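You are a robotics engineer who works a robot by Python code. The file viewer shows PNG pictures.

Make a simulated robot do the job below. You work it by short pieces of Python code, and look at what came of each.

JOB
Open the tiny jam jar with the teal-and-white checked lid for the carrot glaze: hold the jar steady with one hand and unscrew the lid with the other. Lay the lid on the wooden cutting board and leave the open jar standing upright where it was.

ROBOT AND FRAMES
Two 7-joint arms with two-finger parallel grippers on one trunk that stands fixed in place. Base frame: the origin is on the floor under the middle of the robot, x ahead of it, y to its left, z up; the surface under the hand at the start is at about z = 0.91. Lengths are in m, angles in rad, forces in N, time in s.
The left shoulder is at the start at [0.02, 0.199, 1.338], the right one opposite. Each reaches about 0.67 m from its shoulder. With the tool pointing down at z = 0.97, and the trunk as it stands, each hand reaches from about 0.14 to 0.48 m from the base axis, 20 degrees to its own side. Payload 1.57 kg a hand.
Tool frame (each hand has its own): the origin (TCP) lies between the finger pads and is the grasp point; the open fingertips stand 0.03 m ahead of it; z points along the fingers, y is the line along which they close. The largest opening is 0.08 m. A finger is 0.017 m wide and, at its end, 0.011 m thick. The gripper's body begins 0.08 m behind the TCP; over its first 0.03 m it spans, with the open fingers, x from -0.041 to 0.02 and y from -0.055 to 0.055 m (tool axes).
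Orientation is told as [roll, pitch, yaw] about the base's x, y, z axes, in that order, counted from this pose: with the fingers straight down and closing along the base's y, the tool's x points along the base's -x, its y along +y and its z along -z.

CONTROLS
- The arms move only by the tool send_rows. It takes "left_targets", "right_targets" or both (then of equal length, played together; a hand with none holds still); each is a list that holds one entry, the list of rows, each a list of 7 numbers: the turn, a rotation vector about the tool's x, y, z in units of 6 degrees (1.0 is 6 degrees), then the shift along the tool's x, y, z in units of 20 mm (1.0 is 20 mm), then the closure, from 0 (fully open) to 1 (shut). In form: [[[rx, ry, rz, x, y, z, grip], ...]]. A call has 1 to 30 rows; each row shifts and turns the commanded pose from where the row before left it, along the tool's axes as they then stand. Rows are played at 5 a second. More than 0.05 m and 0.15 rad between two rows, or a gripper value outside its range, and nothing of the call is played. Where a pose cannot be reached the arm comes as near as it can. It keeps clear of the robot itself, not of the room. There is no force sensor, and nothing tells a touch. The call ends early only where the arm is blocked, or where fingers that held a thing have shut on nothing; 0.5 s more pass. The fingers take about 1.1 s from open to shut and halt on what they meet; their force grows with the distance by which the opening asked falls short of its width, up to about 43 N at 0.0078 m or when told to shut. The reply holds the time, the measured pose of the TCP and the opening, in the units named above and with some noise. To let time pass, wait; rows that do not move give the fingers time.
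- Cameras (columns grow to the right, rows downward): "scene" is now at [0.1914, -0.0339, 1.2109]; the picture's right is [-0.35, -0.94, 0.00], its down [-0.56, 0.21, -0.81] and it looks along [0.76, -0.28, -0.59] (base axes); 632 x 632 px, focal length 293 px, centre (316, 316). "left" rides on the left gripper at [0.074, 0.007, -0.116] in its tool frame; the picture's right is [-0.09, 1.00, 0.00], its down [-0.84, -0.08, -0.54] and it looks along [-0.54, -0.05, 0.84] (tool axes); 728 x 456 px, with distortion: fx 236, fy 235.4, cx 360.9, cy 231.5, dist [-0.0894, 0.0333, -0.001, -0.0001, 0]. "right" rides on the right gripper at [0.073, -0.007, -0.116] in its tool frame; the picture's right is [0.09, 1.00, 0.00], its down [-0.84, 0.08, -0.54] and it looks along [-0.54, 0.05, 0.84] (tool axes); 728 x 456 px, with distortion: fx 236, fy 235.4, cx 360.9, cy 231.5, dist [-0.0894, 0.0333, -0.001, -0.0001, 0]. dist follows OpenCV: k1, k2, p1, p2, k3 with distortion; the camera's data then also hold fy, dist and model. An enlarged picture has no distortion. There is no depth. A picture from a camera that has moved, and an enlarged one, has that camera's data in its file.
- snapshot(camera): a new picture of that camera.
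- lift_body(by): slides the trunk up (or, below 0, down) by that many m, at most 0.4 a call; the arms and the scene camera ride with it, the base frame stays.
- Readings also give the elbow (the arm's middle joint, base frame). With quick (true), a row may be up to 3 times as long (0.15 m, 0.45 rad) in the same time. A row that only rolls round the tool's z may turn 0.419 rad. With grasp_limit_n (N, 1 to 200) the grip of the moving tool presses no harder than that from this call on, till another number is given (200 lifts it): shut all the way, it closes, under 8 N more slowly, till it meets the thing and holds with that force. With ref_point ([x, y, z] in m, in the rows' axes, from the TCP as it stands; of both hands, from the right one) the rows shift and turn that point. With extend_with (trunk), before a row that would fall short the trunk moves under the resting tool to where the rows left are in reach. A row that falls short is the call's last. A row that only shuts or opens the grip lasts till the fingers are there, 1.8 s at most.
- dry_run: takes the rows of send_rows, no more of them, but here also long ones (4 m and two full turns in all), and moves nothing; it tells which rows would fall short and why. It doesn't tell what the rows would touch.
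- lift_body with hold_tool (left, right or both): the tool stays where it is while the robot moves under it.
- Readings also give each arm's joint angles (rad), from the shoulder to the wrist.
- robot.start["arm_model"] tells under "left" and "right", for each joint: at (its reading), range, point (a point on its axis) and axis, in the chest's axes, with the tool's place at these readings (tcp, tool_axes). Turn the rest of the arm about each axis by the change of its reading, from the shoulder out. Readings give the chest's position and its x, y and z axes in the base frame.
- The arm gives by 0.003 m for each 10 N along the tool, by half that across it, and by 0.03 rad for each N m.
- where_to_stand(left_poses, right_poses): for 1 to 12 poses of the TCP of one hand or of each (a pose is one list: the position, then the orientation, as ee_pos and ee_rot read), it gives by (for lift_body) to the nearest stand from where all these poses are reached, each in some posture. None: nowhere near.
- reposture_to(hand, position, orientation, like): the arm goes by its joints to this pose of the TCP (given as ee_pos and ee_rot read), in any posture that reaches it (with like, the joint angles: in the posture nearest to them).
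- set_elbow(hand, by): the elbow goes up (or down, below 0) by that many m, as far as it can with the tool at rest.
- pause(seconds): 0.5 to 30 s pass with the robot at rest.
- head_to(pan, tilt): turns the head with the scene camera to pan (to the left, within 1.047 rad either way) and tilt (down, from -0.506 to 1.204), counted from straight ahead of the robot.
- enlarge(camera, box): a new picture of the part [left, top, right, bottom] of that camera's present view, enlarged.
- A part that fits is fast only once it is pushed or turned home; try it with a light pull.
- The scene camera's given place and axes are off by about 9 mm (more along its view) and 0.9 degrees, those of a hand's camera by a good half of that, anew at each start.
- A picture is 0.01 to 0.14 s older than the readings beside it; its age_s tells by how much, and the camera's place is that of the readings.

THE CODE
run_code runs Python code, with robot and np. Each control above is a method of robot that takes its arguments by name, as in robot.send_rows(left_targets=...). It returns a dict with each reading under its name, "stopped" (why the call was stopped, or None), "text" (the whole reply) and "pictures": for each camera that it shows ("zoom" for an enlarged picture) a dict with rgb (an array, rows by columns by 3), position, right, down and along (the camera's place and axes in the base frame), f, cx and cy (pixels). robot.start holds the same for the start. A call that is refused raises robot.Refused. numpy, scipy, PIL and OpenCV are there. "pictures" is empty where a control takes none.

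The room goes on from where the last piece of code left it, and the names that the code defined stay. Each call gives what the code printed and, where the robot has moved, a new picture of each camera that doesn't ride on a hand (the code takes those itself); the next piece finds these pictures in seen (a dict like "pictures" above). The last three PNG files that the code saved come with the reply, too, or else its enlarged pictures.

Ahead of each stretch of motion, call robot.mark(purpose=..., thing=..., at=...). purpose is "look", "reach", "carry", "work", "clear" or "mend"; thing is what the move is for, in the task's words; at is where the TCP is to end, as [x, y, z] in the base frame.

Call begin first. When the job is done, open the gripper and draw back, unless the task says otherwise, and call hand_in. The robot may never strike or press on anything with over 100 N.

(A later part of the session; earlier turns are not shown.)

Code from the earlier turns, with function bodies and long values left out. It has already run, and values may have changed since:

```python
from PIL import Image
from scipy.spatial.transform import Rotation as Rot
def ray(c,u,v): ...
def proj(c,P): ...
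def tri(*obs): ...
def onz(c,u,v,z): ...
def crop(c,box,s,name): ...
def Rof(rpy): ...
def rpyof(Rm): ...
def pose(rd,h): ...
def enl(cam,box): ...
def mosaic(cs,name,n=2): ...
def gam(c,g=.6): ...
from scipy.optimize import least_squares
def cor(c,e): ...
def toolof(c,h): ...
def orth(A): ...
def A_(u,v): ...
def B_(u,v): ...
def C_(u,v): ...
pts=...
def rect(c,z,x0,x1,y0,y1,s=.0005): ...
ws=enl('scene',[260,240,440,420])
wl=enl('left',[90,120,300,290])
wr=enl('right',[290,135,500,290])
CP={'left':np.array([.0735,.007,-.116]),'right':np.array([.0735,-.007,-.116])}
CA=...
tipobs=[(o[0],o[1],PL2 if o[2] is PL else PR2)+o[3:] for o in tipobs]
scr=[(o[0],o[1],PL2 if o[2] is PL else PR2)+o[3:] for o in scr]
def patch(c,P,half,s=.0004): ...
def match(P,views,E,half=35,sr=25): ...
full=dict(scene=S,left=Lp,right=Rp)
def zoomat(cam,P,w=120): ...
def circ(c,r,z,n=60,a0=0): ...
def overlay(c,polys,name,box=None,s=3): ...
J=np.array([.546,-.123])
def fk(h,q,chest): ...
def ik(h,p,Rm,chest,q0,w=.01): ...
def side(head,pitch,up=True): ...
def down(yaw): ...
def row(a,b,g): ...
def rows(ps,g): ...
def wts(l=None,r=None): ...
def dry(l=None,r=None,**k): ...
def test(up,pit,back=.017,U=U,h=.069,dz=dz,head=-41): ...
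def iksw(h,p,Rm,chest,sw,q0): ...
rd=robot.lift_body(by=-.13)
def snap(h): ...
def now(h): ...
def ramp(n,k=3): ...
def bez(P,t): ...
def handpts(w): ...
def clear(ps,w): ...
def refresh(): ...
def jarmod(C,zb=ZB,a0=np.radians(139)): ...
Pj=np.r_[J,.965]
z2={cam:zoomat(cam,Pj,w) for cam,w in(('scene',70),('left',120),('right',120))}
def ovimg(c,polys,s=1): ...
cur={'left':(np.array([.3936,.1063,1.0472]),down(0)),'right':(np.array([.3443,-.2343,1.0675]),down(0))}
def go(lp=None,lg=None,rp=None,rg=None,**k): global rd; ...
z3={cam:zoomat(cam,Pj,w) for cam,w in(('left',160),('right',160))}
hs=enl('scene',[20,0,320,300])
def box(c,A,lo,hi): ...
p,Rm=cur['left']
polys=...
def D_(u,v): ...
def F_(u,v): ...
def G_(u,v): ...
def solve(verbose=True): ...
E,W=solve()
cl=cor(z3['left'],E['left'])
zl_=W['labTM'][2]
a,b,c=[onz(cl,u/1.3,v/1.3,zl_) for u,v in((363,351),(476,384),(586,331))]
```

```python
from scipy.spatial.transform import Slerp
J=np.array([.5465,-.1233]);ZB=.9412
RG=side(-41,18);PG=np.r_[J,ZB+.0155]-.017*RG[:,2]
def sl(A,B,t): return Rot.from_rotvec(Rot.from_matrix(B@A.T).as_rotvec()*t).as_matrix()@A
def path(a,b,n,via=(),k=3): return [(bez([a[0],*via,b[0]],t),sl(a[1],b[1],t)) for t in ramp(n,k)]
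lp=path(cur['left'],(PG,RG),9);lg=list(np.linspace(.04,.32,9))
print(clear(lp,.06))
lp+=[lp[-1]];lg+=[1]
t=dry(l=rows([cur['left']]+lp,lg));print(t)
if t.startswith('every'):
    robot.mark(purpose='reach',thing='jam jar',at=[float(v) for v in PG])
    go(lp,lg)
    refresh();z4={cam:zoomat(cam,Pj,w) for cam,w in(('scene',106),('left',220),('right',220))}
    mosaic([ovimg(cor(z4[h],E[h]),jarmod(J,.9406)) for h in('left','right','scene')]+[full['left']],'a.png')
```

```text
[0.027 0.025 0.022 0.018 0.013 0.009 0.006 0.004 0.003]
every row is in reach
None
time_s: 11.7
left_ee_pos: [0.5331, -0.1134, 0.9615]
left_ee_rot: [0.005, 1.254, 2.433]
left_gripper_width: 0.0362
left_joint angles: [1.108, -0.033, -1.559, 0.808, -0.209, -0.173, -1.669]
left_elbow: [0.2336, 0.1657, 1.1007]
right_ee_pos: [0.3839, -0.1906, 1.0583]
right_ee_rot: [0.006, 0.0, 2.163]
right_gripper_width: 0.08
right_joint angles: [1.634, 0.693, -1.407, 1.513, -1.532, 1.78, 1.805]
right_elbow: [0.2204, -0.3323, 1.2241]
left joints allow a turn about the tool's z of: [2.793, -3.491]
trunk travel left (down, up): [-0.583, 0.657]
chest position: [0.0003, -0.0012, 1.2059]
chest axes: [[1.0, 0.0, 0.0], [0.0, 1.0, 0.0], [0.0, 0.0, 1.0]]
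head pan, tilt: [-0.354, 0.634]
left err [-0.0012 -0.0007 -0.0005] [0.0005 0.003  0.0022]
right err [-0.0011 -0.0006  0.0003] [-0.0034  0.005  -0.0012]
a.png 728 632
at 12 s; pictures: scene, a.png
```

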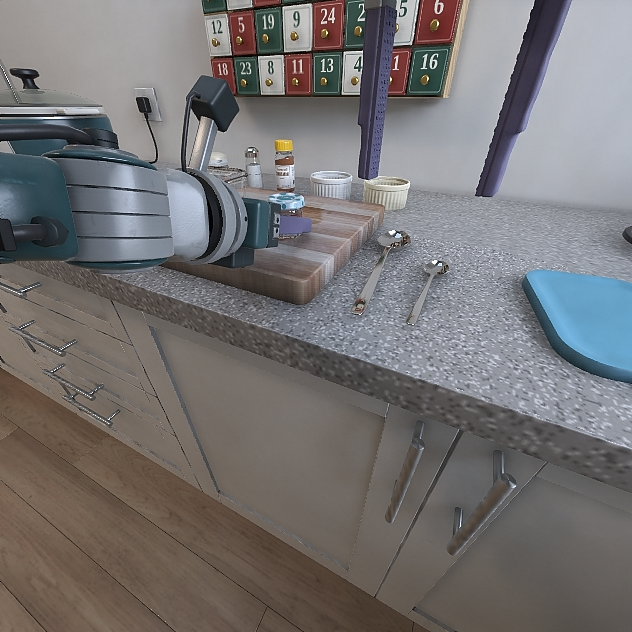

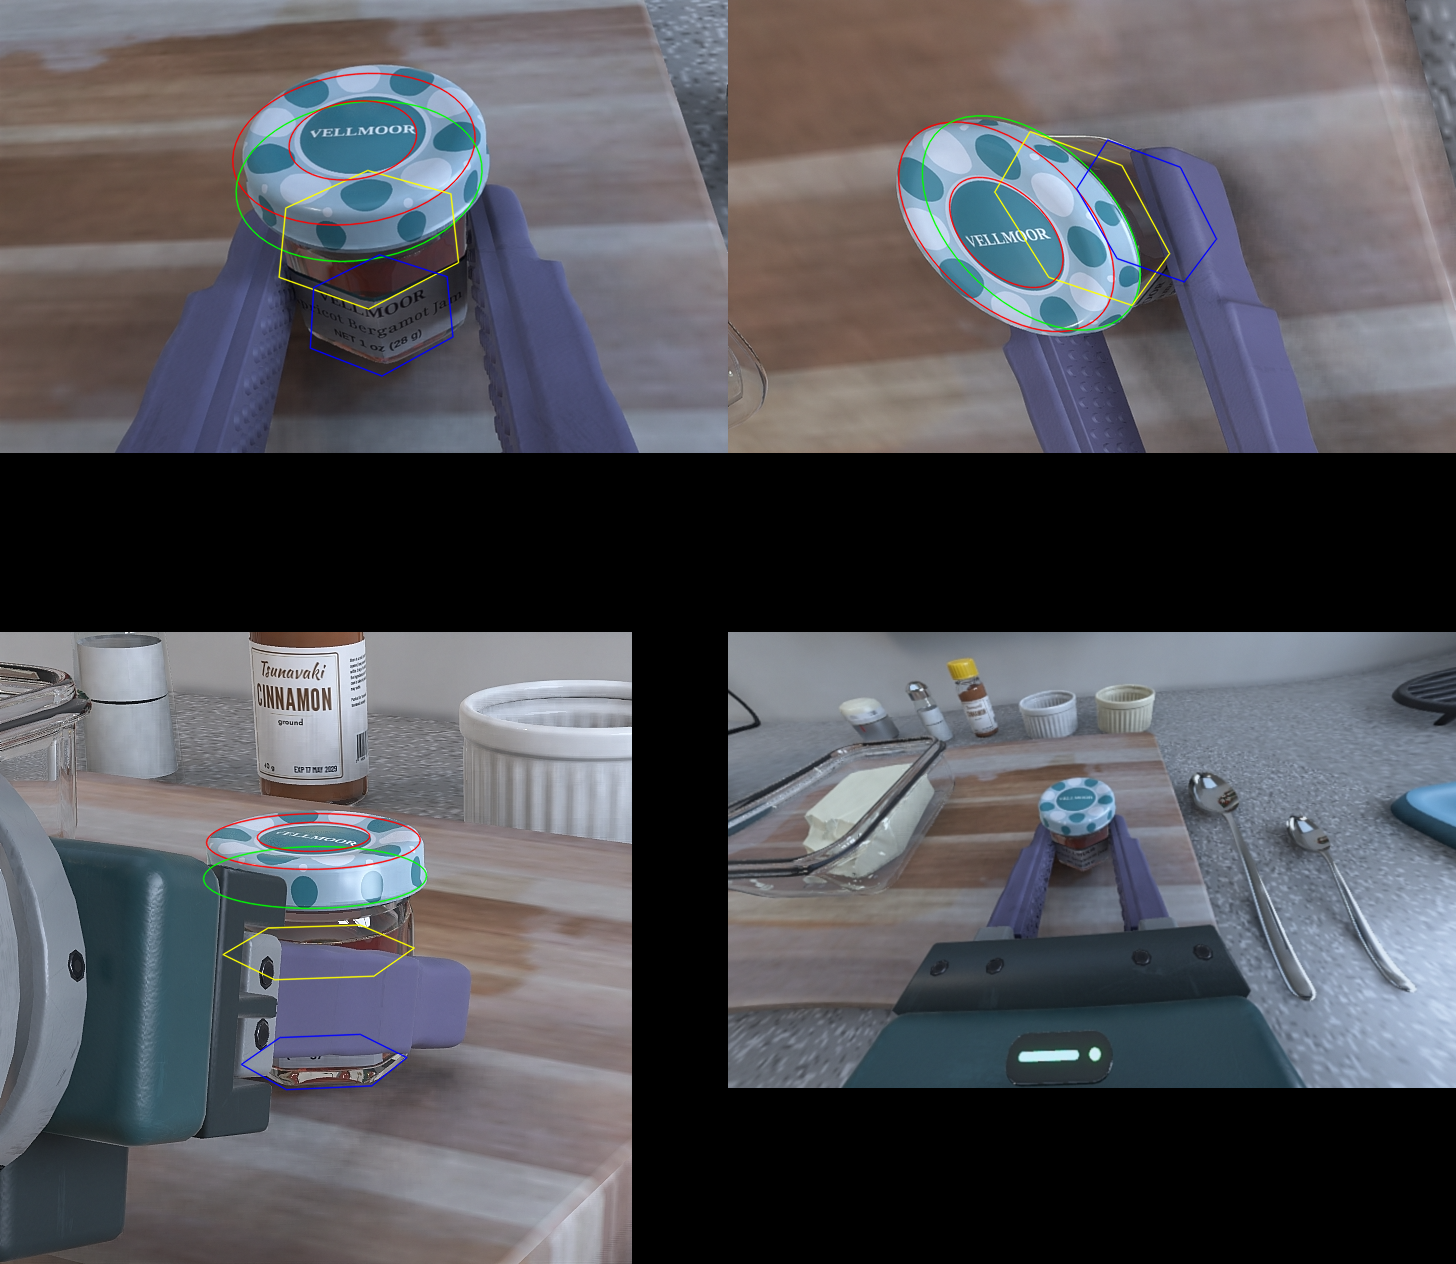

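```python
U=np.array([.452,-.104,ZB+.015])
LU=(U+[0,0,.0155]-.017*RG[:,2],RG)
lp=path(cur['left'],LU,11,via=[PG+[0,0,.022],LU[0]+[.04,-.008,0]]);lp+=[lp[-1]]*2
Y0=-303
RU=np.r_[U[:2],U[2]+.0386+.03]
rp=path(cur['right'],(RU+[0,0,.022],down(Y0)),13,via=[RU+[-.01,-.012,.032]]);rg=np.minimum(.25,np.linspace(.05,.65,13))
t=dry(l=rows([cur['left']]+lp,1),r=rows([cur['right']]+rp,rg));print(t)
print(dry(l=rows([cur['left']]+lp+[lp[-1]]*9,1),r=rows([cur['right']]+rp+[(RU,down(Y0+a)) for a in np.linspace(0,328,9)],.3)))
if t.startswith('every'):
    robot.mark(purpose='carry',thing='jam jar',at=[float(v) for v in LU[0]])
    go(lp,1,rp,rg)
    refresh();Pj=U+[0,0,.04];z5={cam:zoomat(cam,Pj,w) for cam,w in(('scene',130),('left',240),('right',240))}
    mosaic([ovimg(cor(z5[h],E[h]),jarmod(U[:2],U[2]-.0006)) for h in('left','right','scene')]+[full['left']],'a.png')
```

```text
every row is in reach
every row is in reach
None
time_s: 14.9
left_ee_pos: [0.4403, -0.0931, 0.9777]
left_ee_rot: [0.0, 1.259, 2.43]
left_gripper_width: 0.0367
left_joint angles: [1.084, 0.302, -1.646, 1.634, -0.204, -0.674, -1.677]
left_elbow: [0.2261, 0.247, 1.0916]
right_ee_pos: [0.4512, -0.1038, 1.0471]
right_ee_rot: [-0.001, 0.003, 0.993]
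right_gripper_width: 0.0599
right_joint angles: [1.644, 0.161, -1.454, 0.789, -1.611, 1.717, 2.779]
right_elbow: [0.259, -0.2119, 1.2244]
left joints allow a turn about the tool's z of: [2.269, -3.316]
right joints allow a turn about the tool's z of: [0.175, -5.76]
trunk travel left (down, up): [-0.583, 0.657]
chest position: [0.0006, -0.0012, 1.2059]
chest axes: [[1.0, 0.0, 0.0005], [0.0, 1.0, 0.0], [-0.0005, 0.0, 1.0]]
head pan, tilt: [-0.354, 0.634]
left err [0.0005 0.0003 0.0007] [-0.0015 -0.0018  0.004 ]
right err [-0.0008  0.0002  0.0003] [-0.0031  0.0008 -0.0018]
a.png 728 632
at 15 s; pictures: scene, a.png
```

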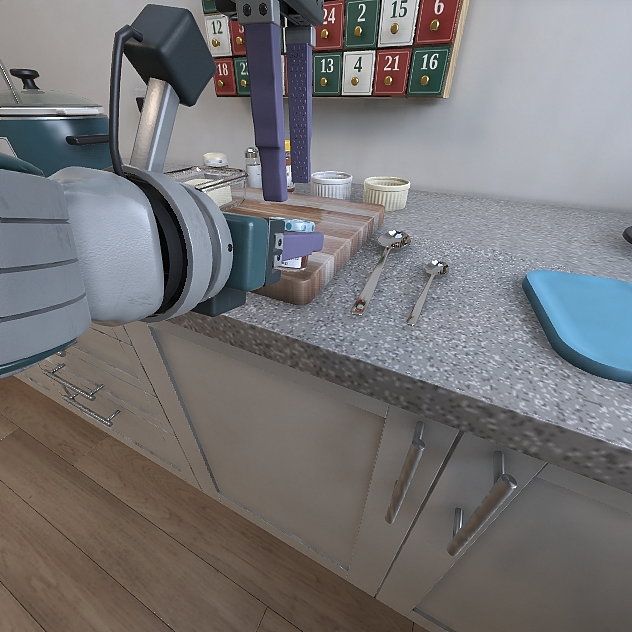

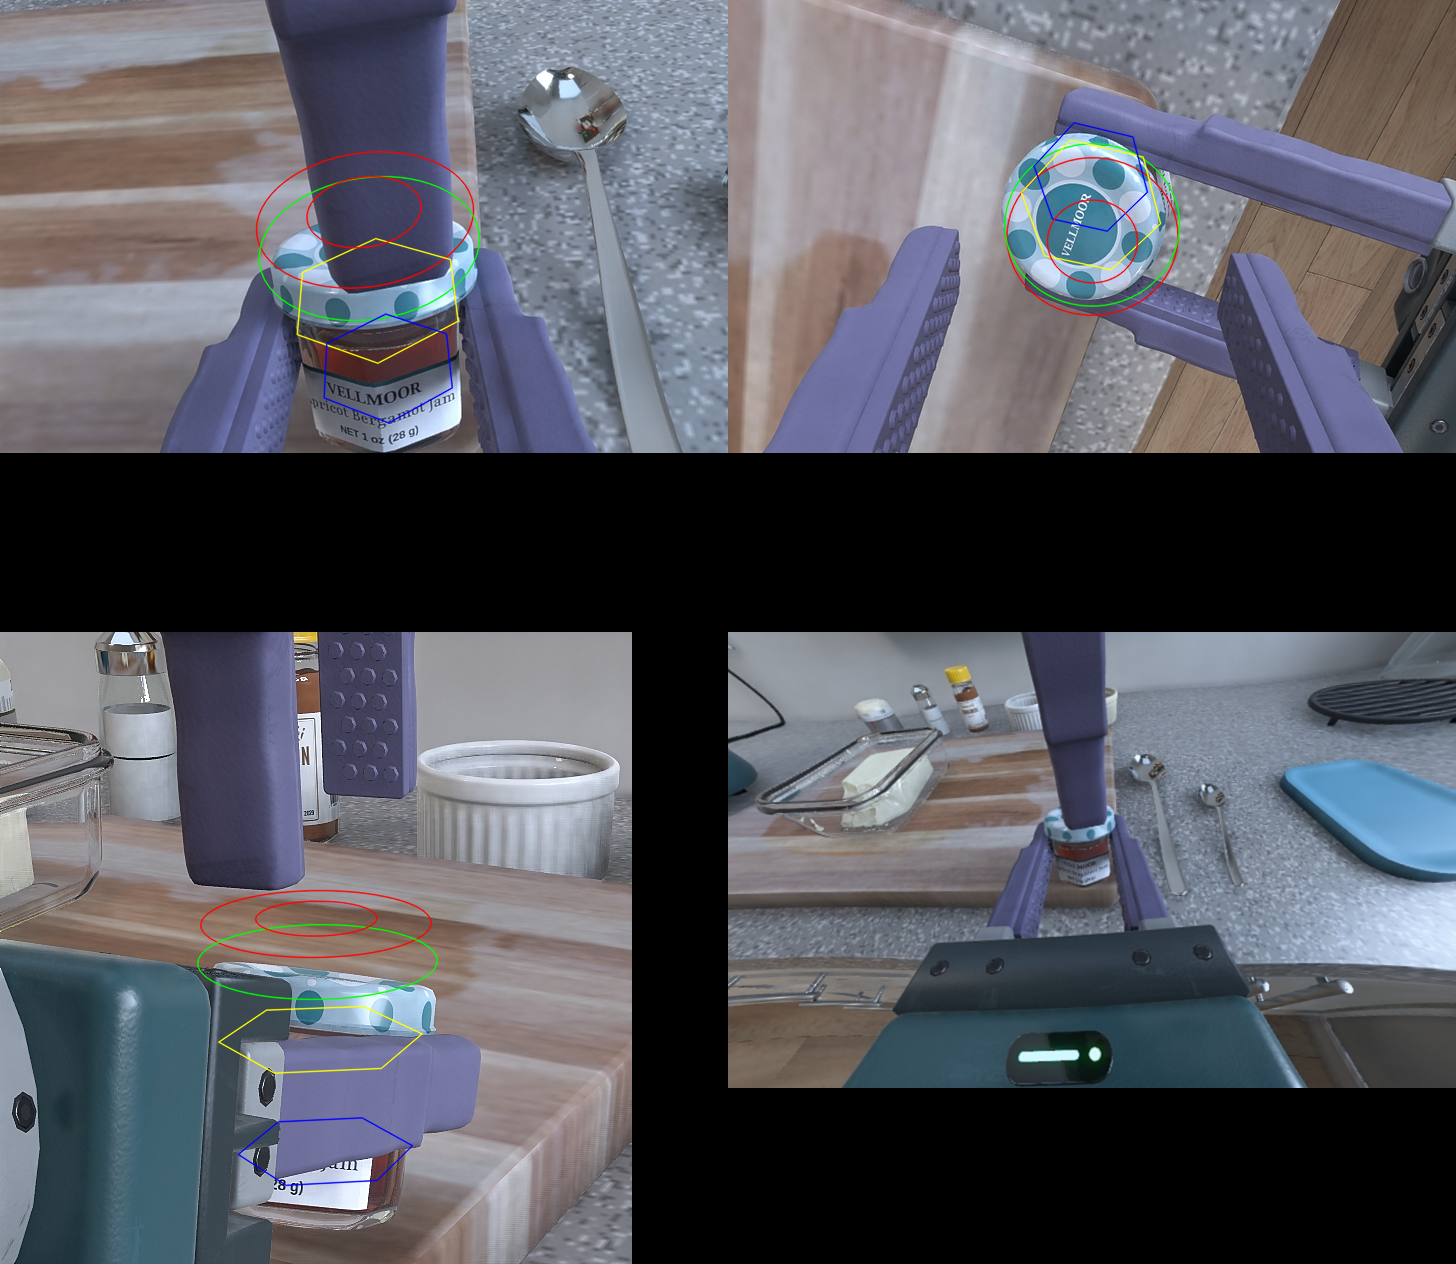

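```python
Pj=U+[0,0,.015]
z6={cam:zoomat(cam,Pj,w) for cam,w in(('scene',90),('left',160),('right',140))}
for n,h in zip('abc',('scene','left','right')):
    c=dict(z6[h],rgb=gam(z6[h],.8));crop(c,(0,0,c['rgb'].shape[1],c['rgb'].shape[0]),2,n+'.png');print(c['position'],c['age_s'],z5[h]['position'])
```

```text
[ 0.1918 -0.0339  1.0789] 0.097 [ 0.1918 -0.0339  1.0789]
[ 0.3694 -0.042   1.0842] 0.101 [ 0.3694 -0.042   1.0842]
[ 0.4179 -0.169   1.1645] 0.083 [ 0.4179 -0.169   1.1645]
at 15 s; pictures: a.png, b.png, c.png
```

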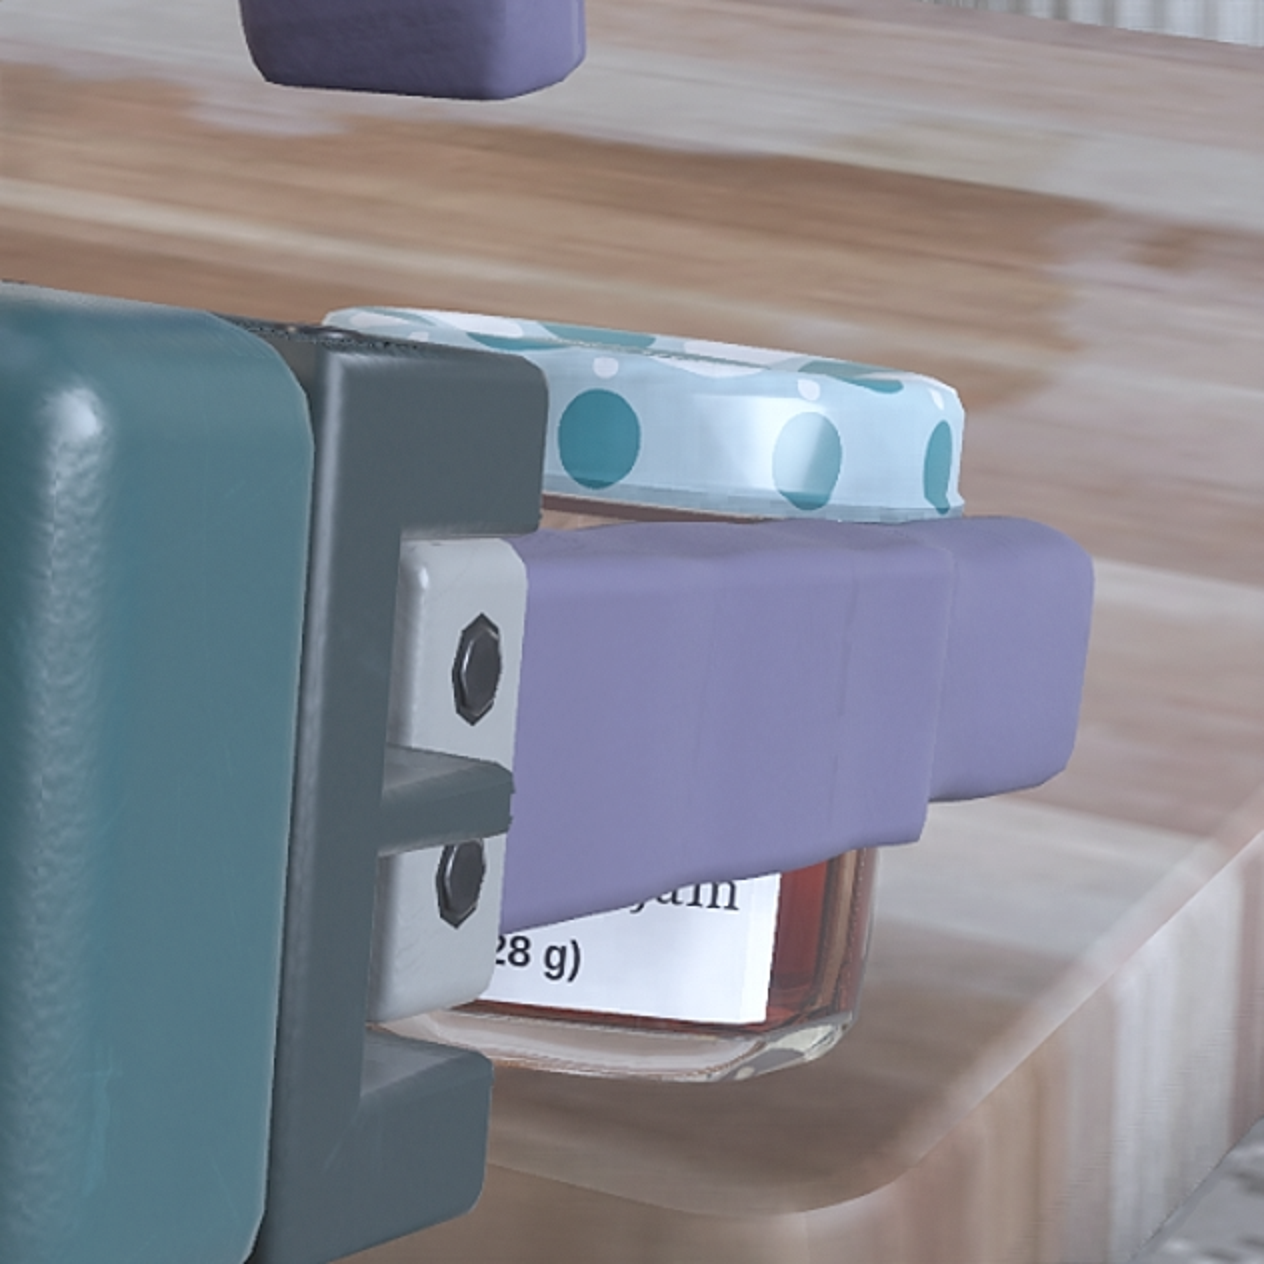

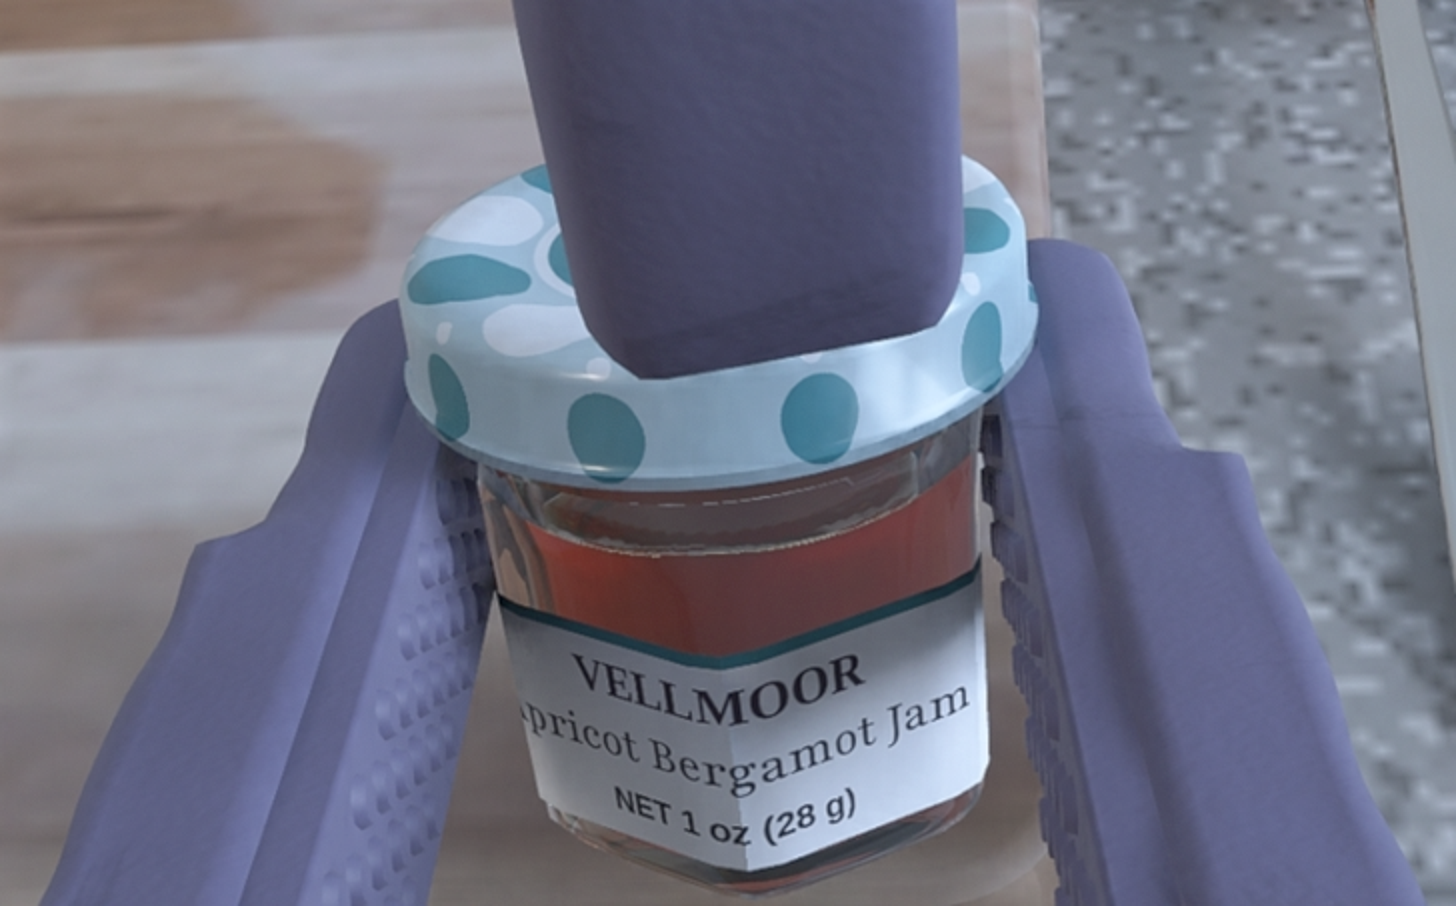

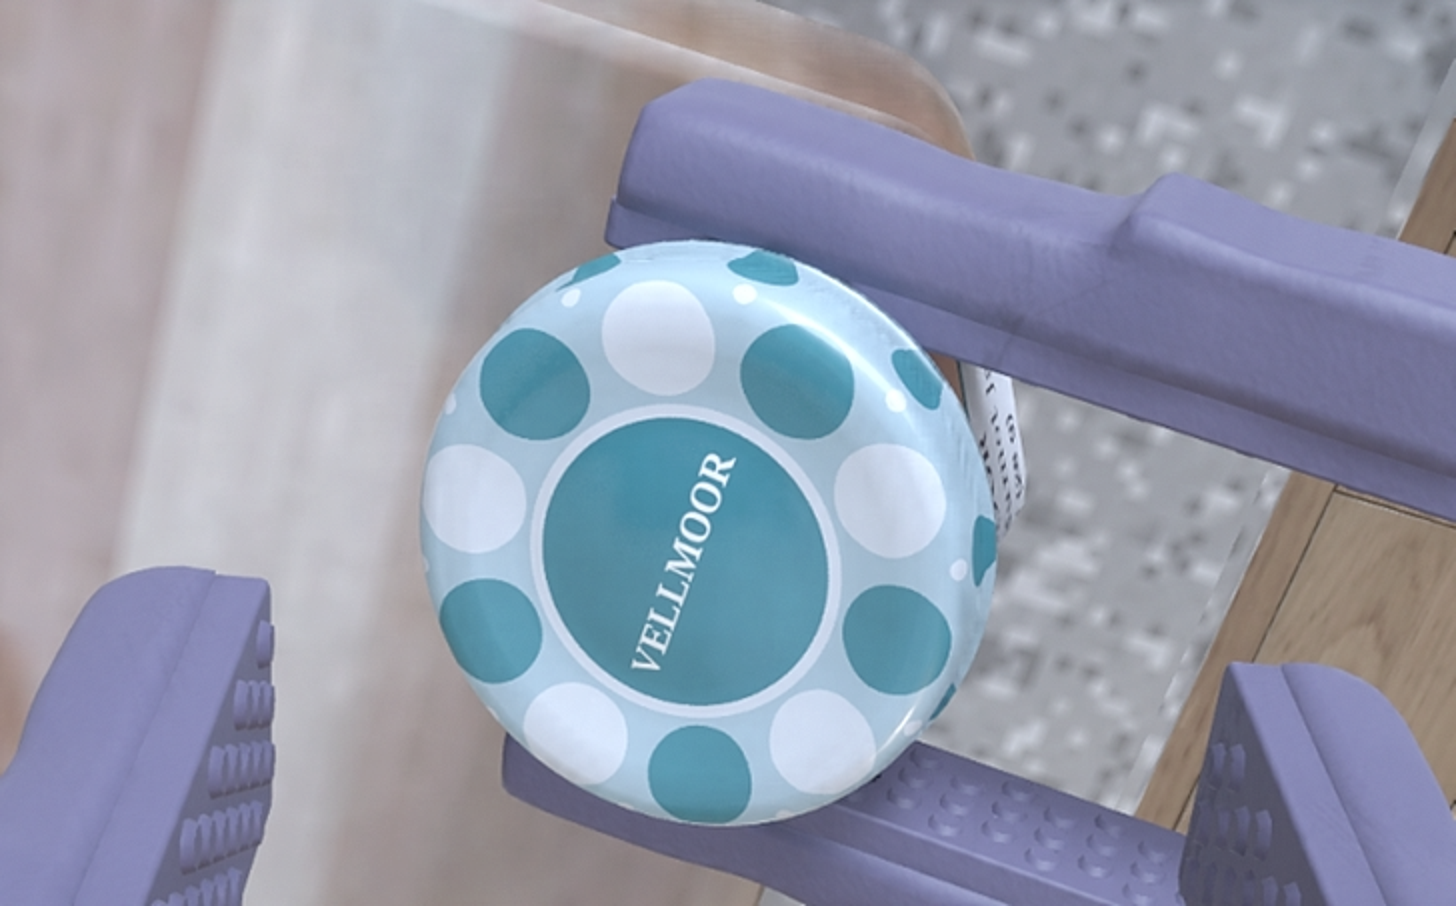

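```python
r2=robot.pause(seconds=.5);print(r2['text'])
Wl={n:W[n]-np.r_[J,ZB] for n in('lid','R','d1','d2','teal1','teal2','labTM','labBM','labBR','labTR')}
def fitjar(obs,x0):
    def r(x):
        Rm=Rot.from_rotvec(x[3:]).as_matrix()
        return np.concatenate([(proj(cor(c,E[cam]),x[:3]+Rm@Wl[n])[0]-[u,v])/c['f']*np.linalg.norm(c['position']-x[:3])*1000 for n,cam,c,u,v in obs])
    s=least_squares(r,x0);print('jar foot',s.x[:3],'rot deg',np.degrees(s.x[3:]),'rms mm',s.fun.std());return s.x[:3],Rot.from_rotvec(s.x[3:]).as_matrix()
obs=[(n,'right',z6['right'],u/2,v/2) for n,u,v in(('lid',686,561),('R',716,468),('d1',959,570),('d2',896,401),('teal1',797,383),('teal2',897,640))]+\
[(n,'left',z6['left'],u/2,v/2) for n,u,v in(('labTM',722,657),('labBM',747,870))]+[(n,'scene',z6['scene'],u/2,v/2) for n,u,v in(('d1',605,367),('d2',811,389),('labBR',742,1023))]
jp,jR=fitjar(obs,np.r_[U,0,0,0])
ring=jp+circ([0,0],.018,0)@jR.T;print('lowest',ring[ring[:,2].argmin()])
z7=enl('left',[280,160,440,260]);Image.fromarray(z7['rgb']).save('a.png')
```

```text
time_s: 15.4
left_ee_pos: [0.4403, -0.0932, 0.9777]
left_ee_rot: [0.0, 1.259, 2.43]
left_gripper_width: 0.0367
left_joint angles: [1.084, 0.302, -1.646, 1.634, -0.204, -0.674, -1.677]
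left_elbow: [0.2261, 0.247, 1.0916]
right_ee_pos: [0.4511, -0.1038, 1.047]
right_ee_rot: [0.0, 0.004, 0.994]
right_gripper_width: 0.0599
right_joint angles: [1.644, 0.162, -1.454, 0.789, -1.611, 1.717, 2.779]
right_elbow: [0.259, -0.2119, 1.2244]
trunk travel left (down, up): [-0.583, 0.657]
chest position: [0.0006, -0.0012, 1.2059]
chest axes: [[1.0, 0.0, 0.0004], [0.0, 1.0, 0.0], [-0.0004, 0.0, 1.0]]
head pan, tilt: [-0.354, 0.634]
jar foot [ 0.4458 -0.0977  0.9456] rot deg [ 9.6685 12.7444 -0.3494] rms mm 0.4653187401000232
lowest [ 0.4597 -0.1079  0.9407]
at 15 s; pictures: scene, a.png
```

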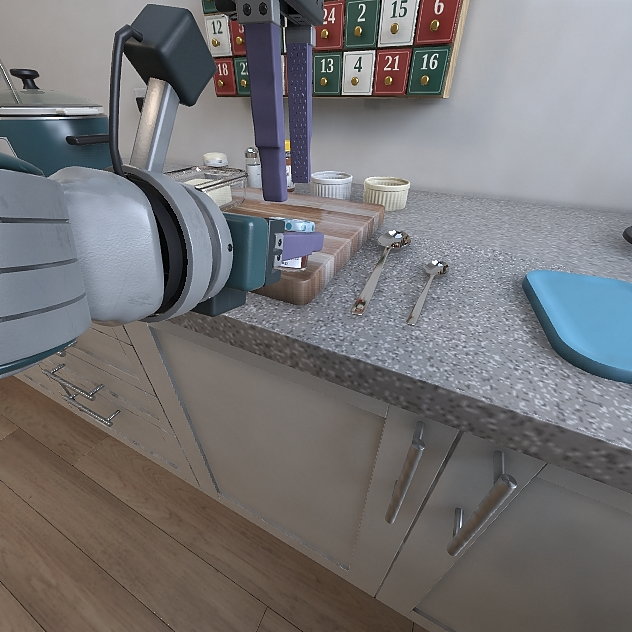

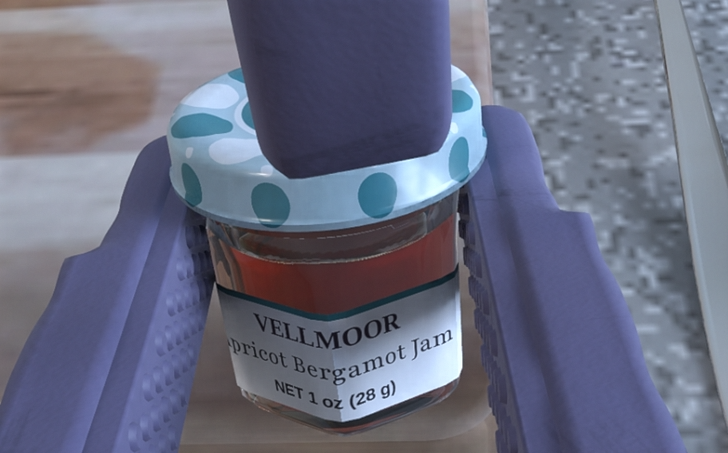

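```python
U=np.array([.461,-.107,ZB])
rel_p=cur['left'][1].T@(jp-cur['left'][0]);rel_R=cur['left'][1].T@jR
R2=side(-41,2.0)
print('residual tilt',np.degrees(Rot.from_matrix(R2@rel_R).as_rotvec()),rel_p)
foot=path((jp,RG),(U+[0,0,.0003],R2),8,via=[jp+[.004,-.003,.006],U+[0,0,.008]],k=2)
lp=[(p-Rm@rel_p,Rm) for p,Rm in foot]
print(clear(lp,.037))
t=dry(l=rows([cur['left']]+lp,1));print(t)
if t.startswith('every'):
    robot.mark(purpose='mend',thing='jam jar',at=[float(v) for v in lp[-1][0]])
    go(lp,1)
    refresh();Pj=U+[0,0,.025];z8={cam:zoomat(cam,Pj,w) for cam,w in(('scene',100),('right',160))};z8['left']=enl('left',[280,160,440,260])
    mosaic([ovimg(cor(z8[h],E[h]),jarmod(U[:2],U[2]-.0006)) for h in('left','right','scene')]+[z7],'a.png')
```

```text
residual tilt [-0.7811  0.6286 -0.4926] [-0.0275 -0.0007  0.0167]
[0.019 0.021 0.023 0.023 0.023 0.021 0.019 0.018]
every row is in reach
None
time_s: 17.3
left_ee_pos: [0.4484, -0.0965, 0.9714]
left_ee_rot: [-0.019, 1.535, 2.409]
left_gripper_width: 0.0367
left_joint angles: [0.728, 0.227, -1.36, 1.388, -1.065, -0.438, -1.269]
left_elbow: [0.1853, 0.2268, 1.0312]
right_ee_pos: [0.4507, -0.1038, 1.047]
right_ee_rot: [0.0, 0.004, 0.994]
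right_gripper_width: 0.0599
right_joint angles: [1.644, 0.161, -1.454, 0.789, -1.611, 1.717, 2.779]
right_elbow: [0.259, -0.2119, 1.2244]
left joints allow a turn about the tool's z of: [2.443, -5.76]
trunk travel left (down, up): [-0.583, 0.657]
chest position: [0.0003, -0.0012, 1.206]
chest axes: [[1.0, 0.0, 0.0], [0.0, 1.0, 0.0], [0.0, 0.0, 1.0]]
head pan, tilt: [-0.354, 0.634]
left err [-0.0003  0.0007  0.0018] [0.0011 0.0002 0.002 ]
right err [-0.0013  0.0002  0.0002] [-0.0034  0.0022 -0.0008]
a.png 728 632
at 17 s; pictures: scene, a.png
```

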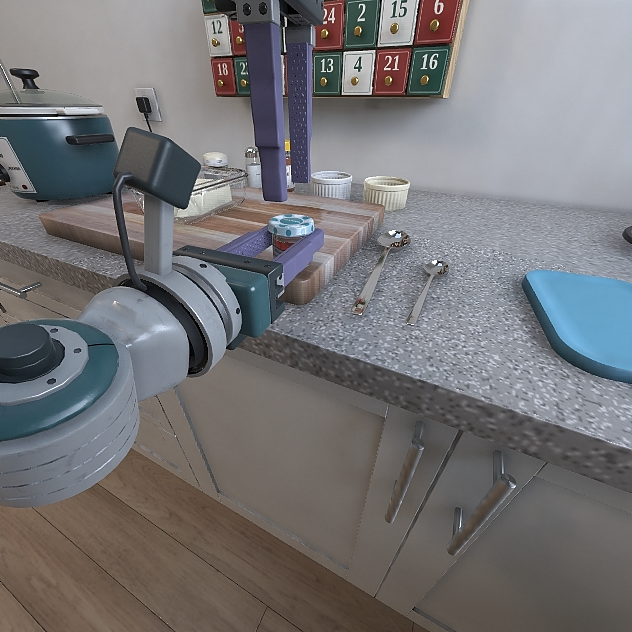

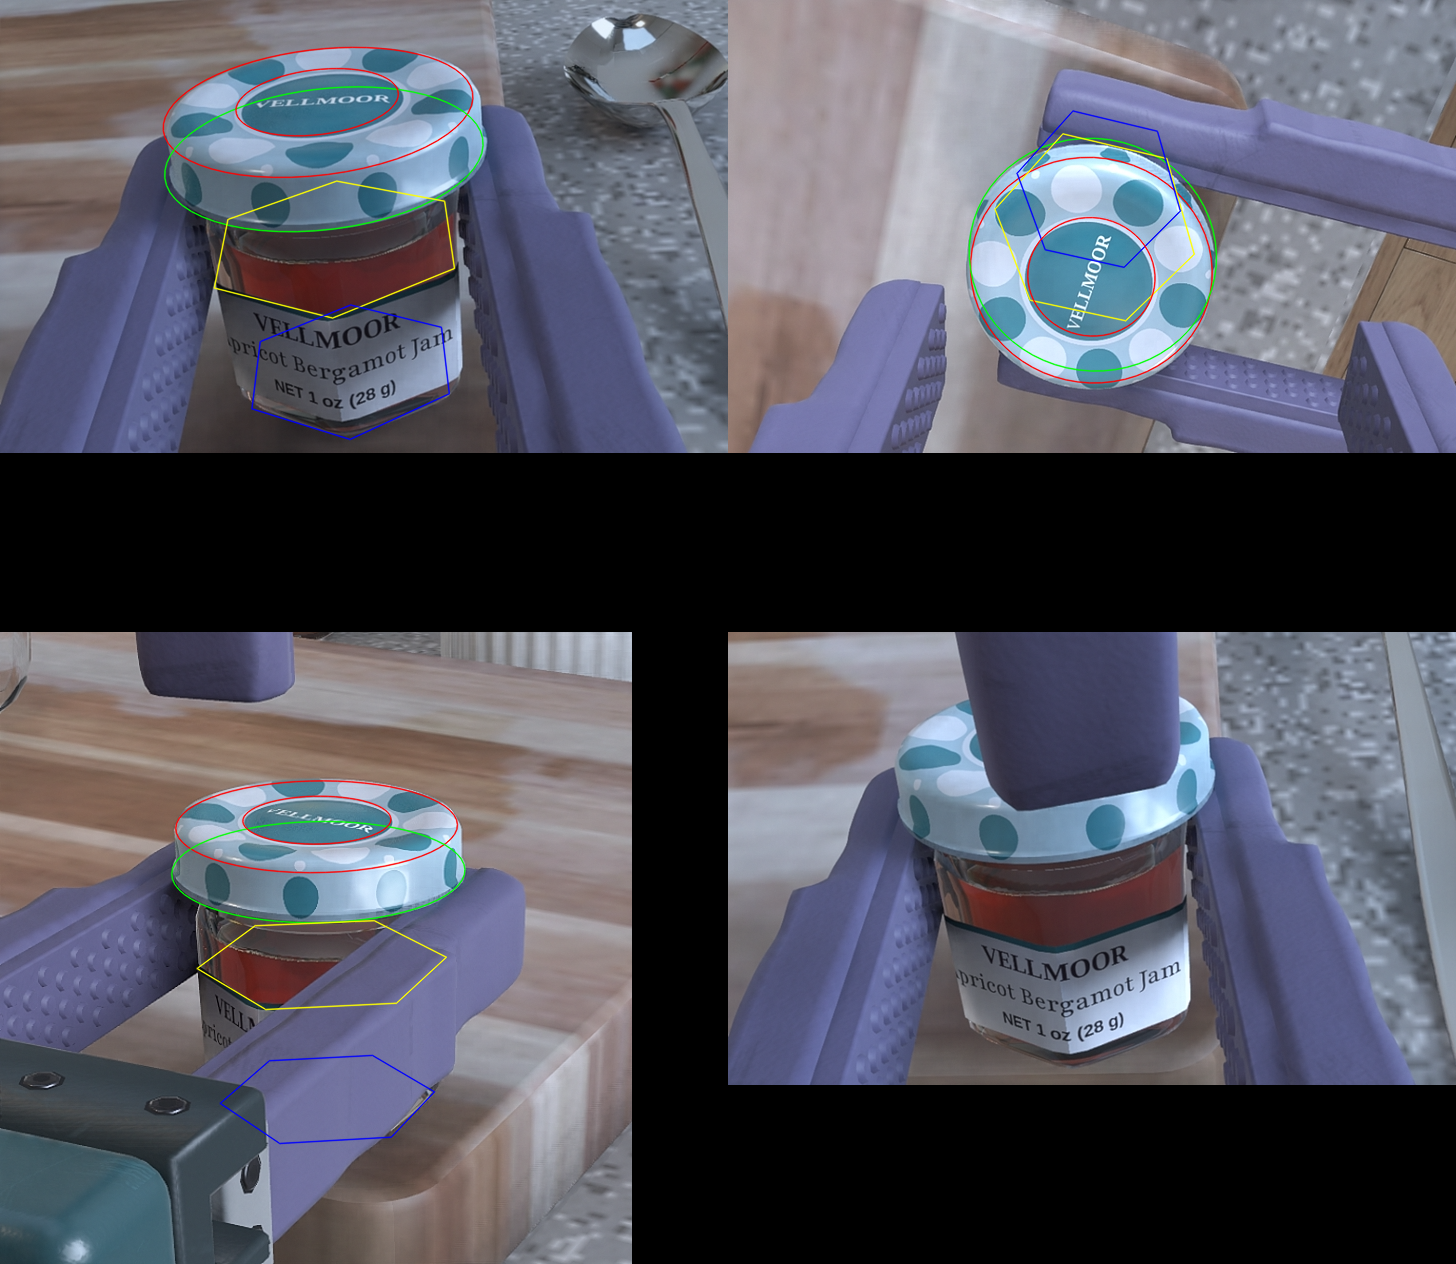

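```python
c=z8['right'];P=onz(cor(c,E['right']),362,283,ZB+.046);tp=toolof(c,'right');print(P,P-tp[0],tp[0])
print(tri((cor(c,E['right']),362,283),(cor(z8['left'],E['left']),321,102),(cor(z8['scene'],E['scene']),318,822-632)))
LU=(U+[0,0,.0155]-.015*RG[:,2],RG)
RU=np.r_[U[:2],ZB+.0386+.0294]
lp=[cur['left']]+path(cur['left'],LU,6,k=1)+[LU];lg=[.38]*7+[1]
rp=[cur['right']]+path(cur['right'],(RU,down(Y0)),6,via=[RU+[0,0,.025]],k=2);rp+=[rp[-1]]
print(clear(lp,.05))
t=dry(l=rows([cur['left']]+lp,lg),r=rows([cur['right']]+rp,.25));print(t)
print(dry(r=rows([cur['right']]+rp+[(RU,down(Y0+a)) for a in np.linspace(0,328,9)],.3)))
```

```text
[ 0.4616 -0.1062  0.9872] [ 0.0101 -0.0025 -0.061 ] [ 0.4515 -0.1038  1.0482]
(array([ 0.461 , -0.107 ,  0.9871]), [0.0009, 0.0006, 0.0003])
[0.018 0.017 0.013 0.01  0.007 0.004 0.002 0.002]
every row is in reach
every row is in reach
at 17 s; pictures: scene
```

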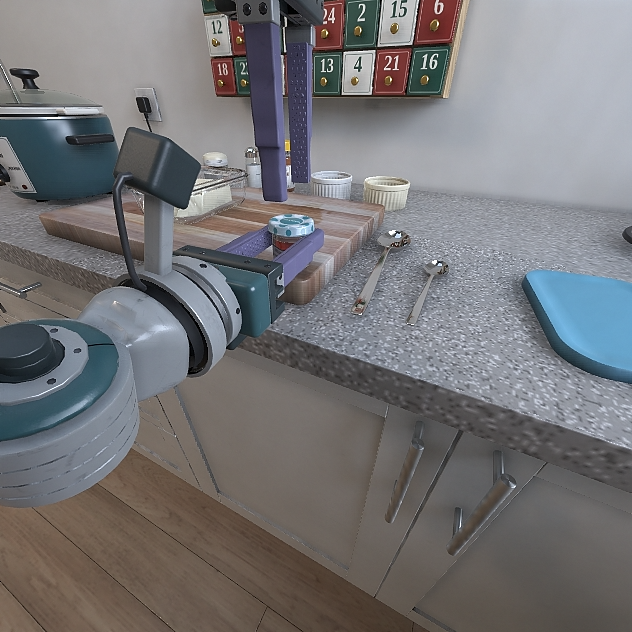

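```python
RU=np.array([.4617,-.1067,ZB+.0386+.0292])
rp=[cur['right']]+path(cur['right'],(RU,down(Y0)),6,via=[RU+[0,0,.025]],k=2);rp+=[rp[-1]]
robot.mark(purpose='mend',thing='jam jar',at=[float(v) for v in LU[0]])
go(lp,lg,rp,.25)
def look3(Pj,model=None,name='a.png'):
    refresh();zz={cam:zoomat(cam,Pj,w) for cam,w in(('scene',100),('right',160))};zz['left']=enl('left',[260,130,460,255])
    mosaic([ovimg(cor(zz[h],E[h]),model or [],1 if h!='scene' else 456/632) for h in('left','right','scene')]+[full['left']],name);return zz
z9=look3(U+[0,0,.035],jarmod(U[:2],U[2]-.0006))
```

```text
None
time_s: 20.5
left_ee_pos: [0.4499, -0.097, 0.961]
left_ee_rot: [0.006, 1.259, 2.433]
left_gripper_width: 0.0363
left_joint angles: [1.047, 0.258, -1.634, 1.513, -0.255, -0.6, -1.655]
left_elbow: [0.2251, 0.233, 1.084]
right_ee_pos: [0.4607, -0.1084, 1.01]
right_ee_rot: [0.0, 0.004, 0.994]
right_gripper_width: 0.0599
right_joint angles: [1.573, 0.126, -1.48, 0.688, -1.641, 1.634, 2.709]
right_elbow: [0.2594, -0.2035, 1.2095]
left joints allow a turn about the tool's z of: [2.443, -3.316]
right joints allow a turn about the tool's z of: [0.175, -5.585]
trunk travel left (down, up): [-0.583, 0.657]
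chest position: [0.0003, -0.0012, 1.2059]
chest axes: [[1.0, 0.0, 0.0], [0.0, 1.0, 0.0], [0.0, 0.0, 1.0]]
head pan, tilt: [-0.354, 0.634]
left err [-0.0003  0.0006 -0.0003] [-0.0029 -0.0006  0.0013]
right err [-0.001  -0.0017  0.001 ] [-0.0034  0.0022 -0.0008]
a.png 728 456
at 21 s; pictures: scene, a.png
```

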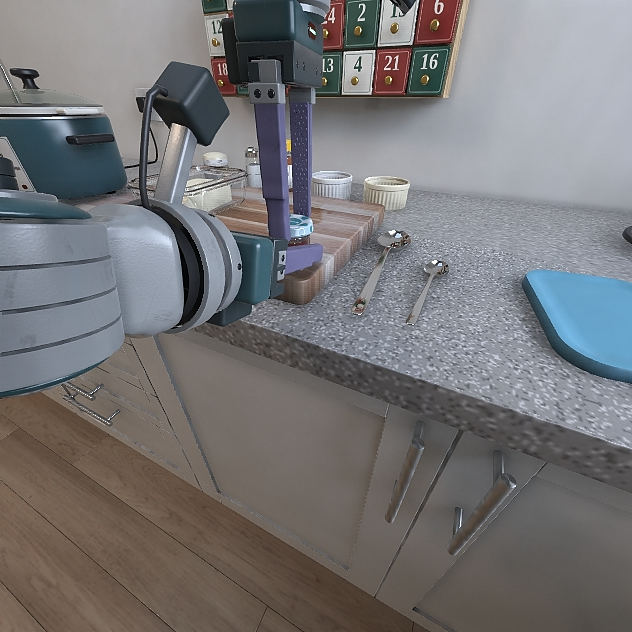

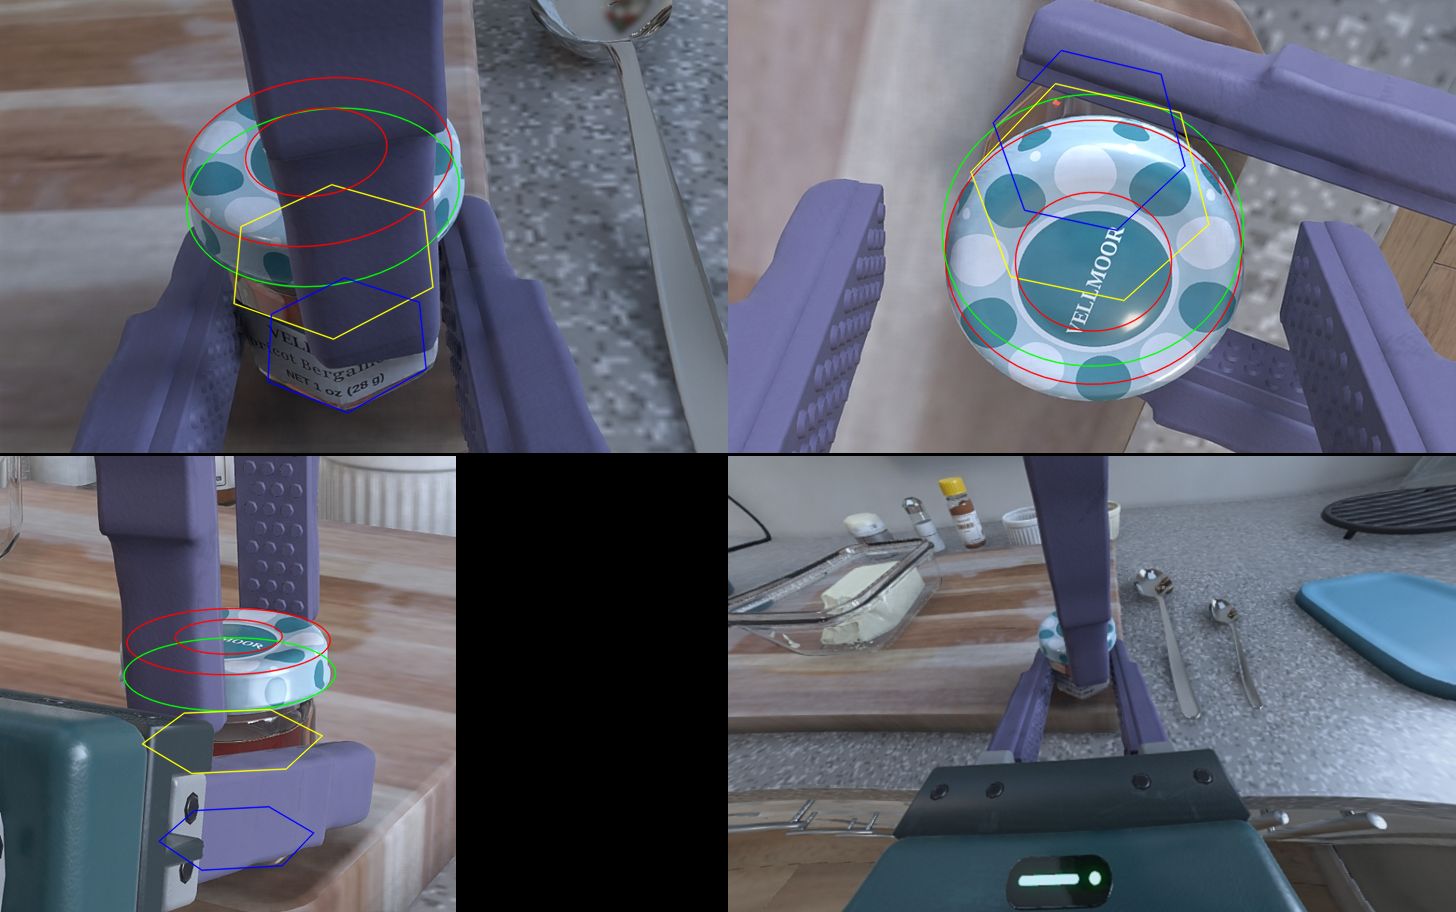

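```python
c=z9['right'];tp=toolof(c,'right');print(tp[0])
cr=cor(c,E['right']);cs=cor(z9['scene'],E['scene']);k=632/456
P,e=tri((cr,364,278),(cs,225*k,(638-456)*k));print('lid',P,e,tp[1].T@(P-tp[0]),P-tp[0])
Q,e=tri((cr,1309-728,221),(cs,226*k,(724-456)*k));print('tip corner',Q,e,tp[1].T@(Q-tp[0]))
zq=zoomat('scene',U+[-.008,0,.035],60);crop(dict(zq,rgb=gam(zq,.8)),(0,0,632,632),1.5,'a.png')
```

```text
[ 0.462  -0.1063  1.0108]
lid [ 0.4618 -0.1057  0.9871] [0.0008, 0.0008] [-0.0005  0.0004  0.0237] [-0.0002  0.0006 -0.0237]
tip corner [ 0.4304 -0.0968  0.9811] [0.0012, 0.0012] [0.0092 0.0317 0.0298]
at 21 s; pictures: a.png
```

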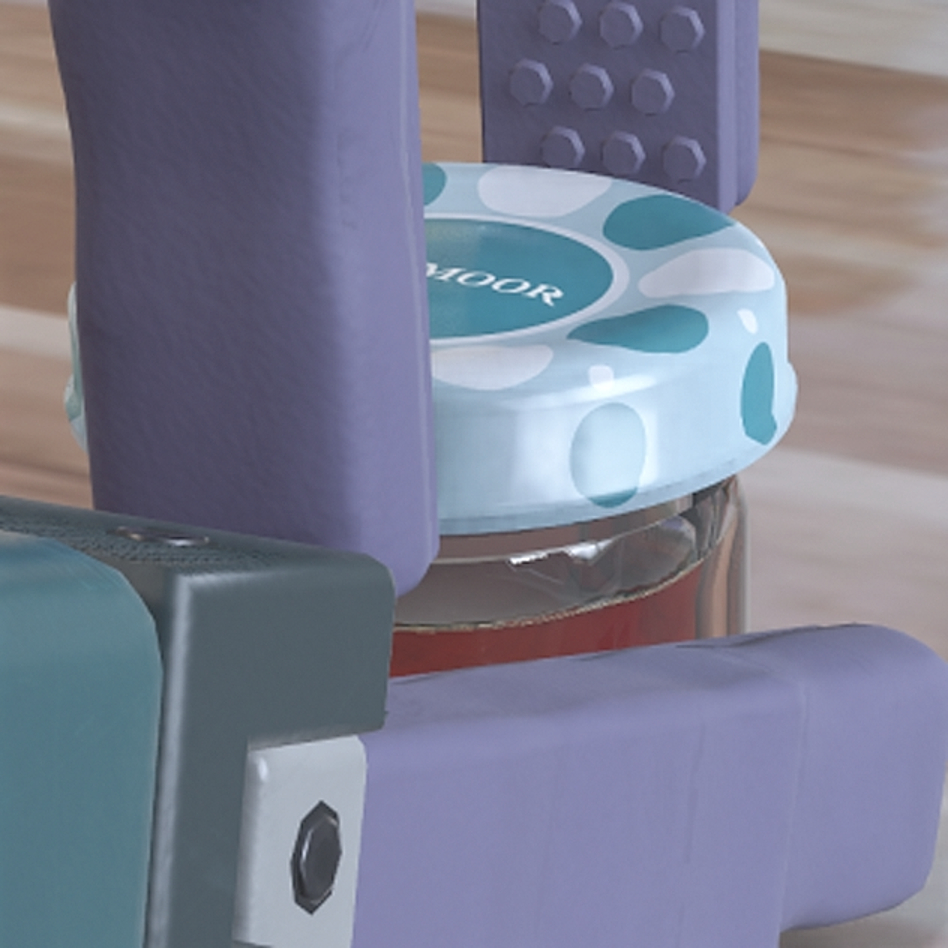

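```python
RU=RU+[-.0002,.0005,-.0017]
robot.mark(purpose='work',thing='lid of the jam jar',at=[float(v) for v in RU])
ang=np.cumsum([2,4,6,8,8,8,8,8,8])
PITCH=.003
rp=[(RU,down(Y0))]*3+[(RU+[0,0,PITCH*a/360],down(Y0+a)) for a in ang];rg=[.35]+[1]*(len(rp)-1)
go(rp=rp,rg=rg);A0=ang[-1]
z10=look3(U+[0,0,.035])
```

```text
None
time_s: 23.7
left_ee_pos: [0.4495, -0.0968, 0.961]
left_ee_rot: [0.01, 1.257, 2.437]
left_gripper_width: 0.0363
left_joint angles: [1.044, 0.26, -1.634, 1.517, -0.258, -0.604, -1.653]
left_elbow: [0.2251, 0.233, 1.084]
right_ee_pos: [0.461, -0.1069, 1.0102]
right_ee_rot: [0.004, 0.005, 2.041]
right_gripper_width: 0.0446
right_joint angles: [1.578, 0.12, -1.496, 0.684, -1.63, 1.627, 1.663]
right_elbow: [0.2589, -0.2029, 1.2089]
right joints allow a turn about the tool's z of: [1.222, -4.538]
trunk travel left (down, up): [-0.583, 0.657]
chest position: [0.0003, -0.0013, 1.206]
chest axes: [[1.0, 0.0, 0.0], [0.0, 1.0, -0.0002], [0.0, 0.0002, 1.0]]
head pan, tilt: [-0.354, 0.634]
left err [-0.0007  0.0008 -0.0003] [-0.0026  0.0017  0.0015]
right err [-0.0005 -0.0007  0.0024] [-0.0063  0.0013 -0.001 ]
a.png 728 456
at 24 s; pictures: scene, a.png
```

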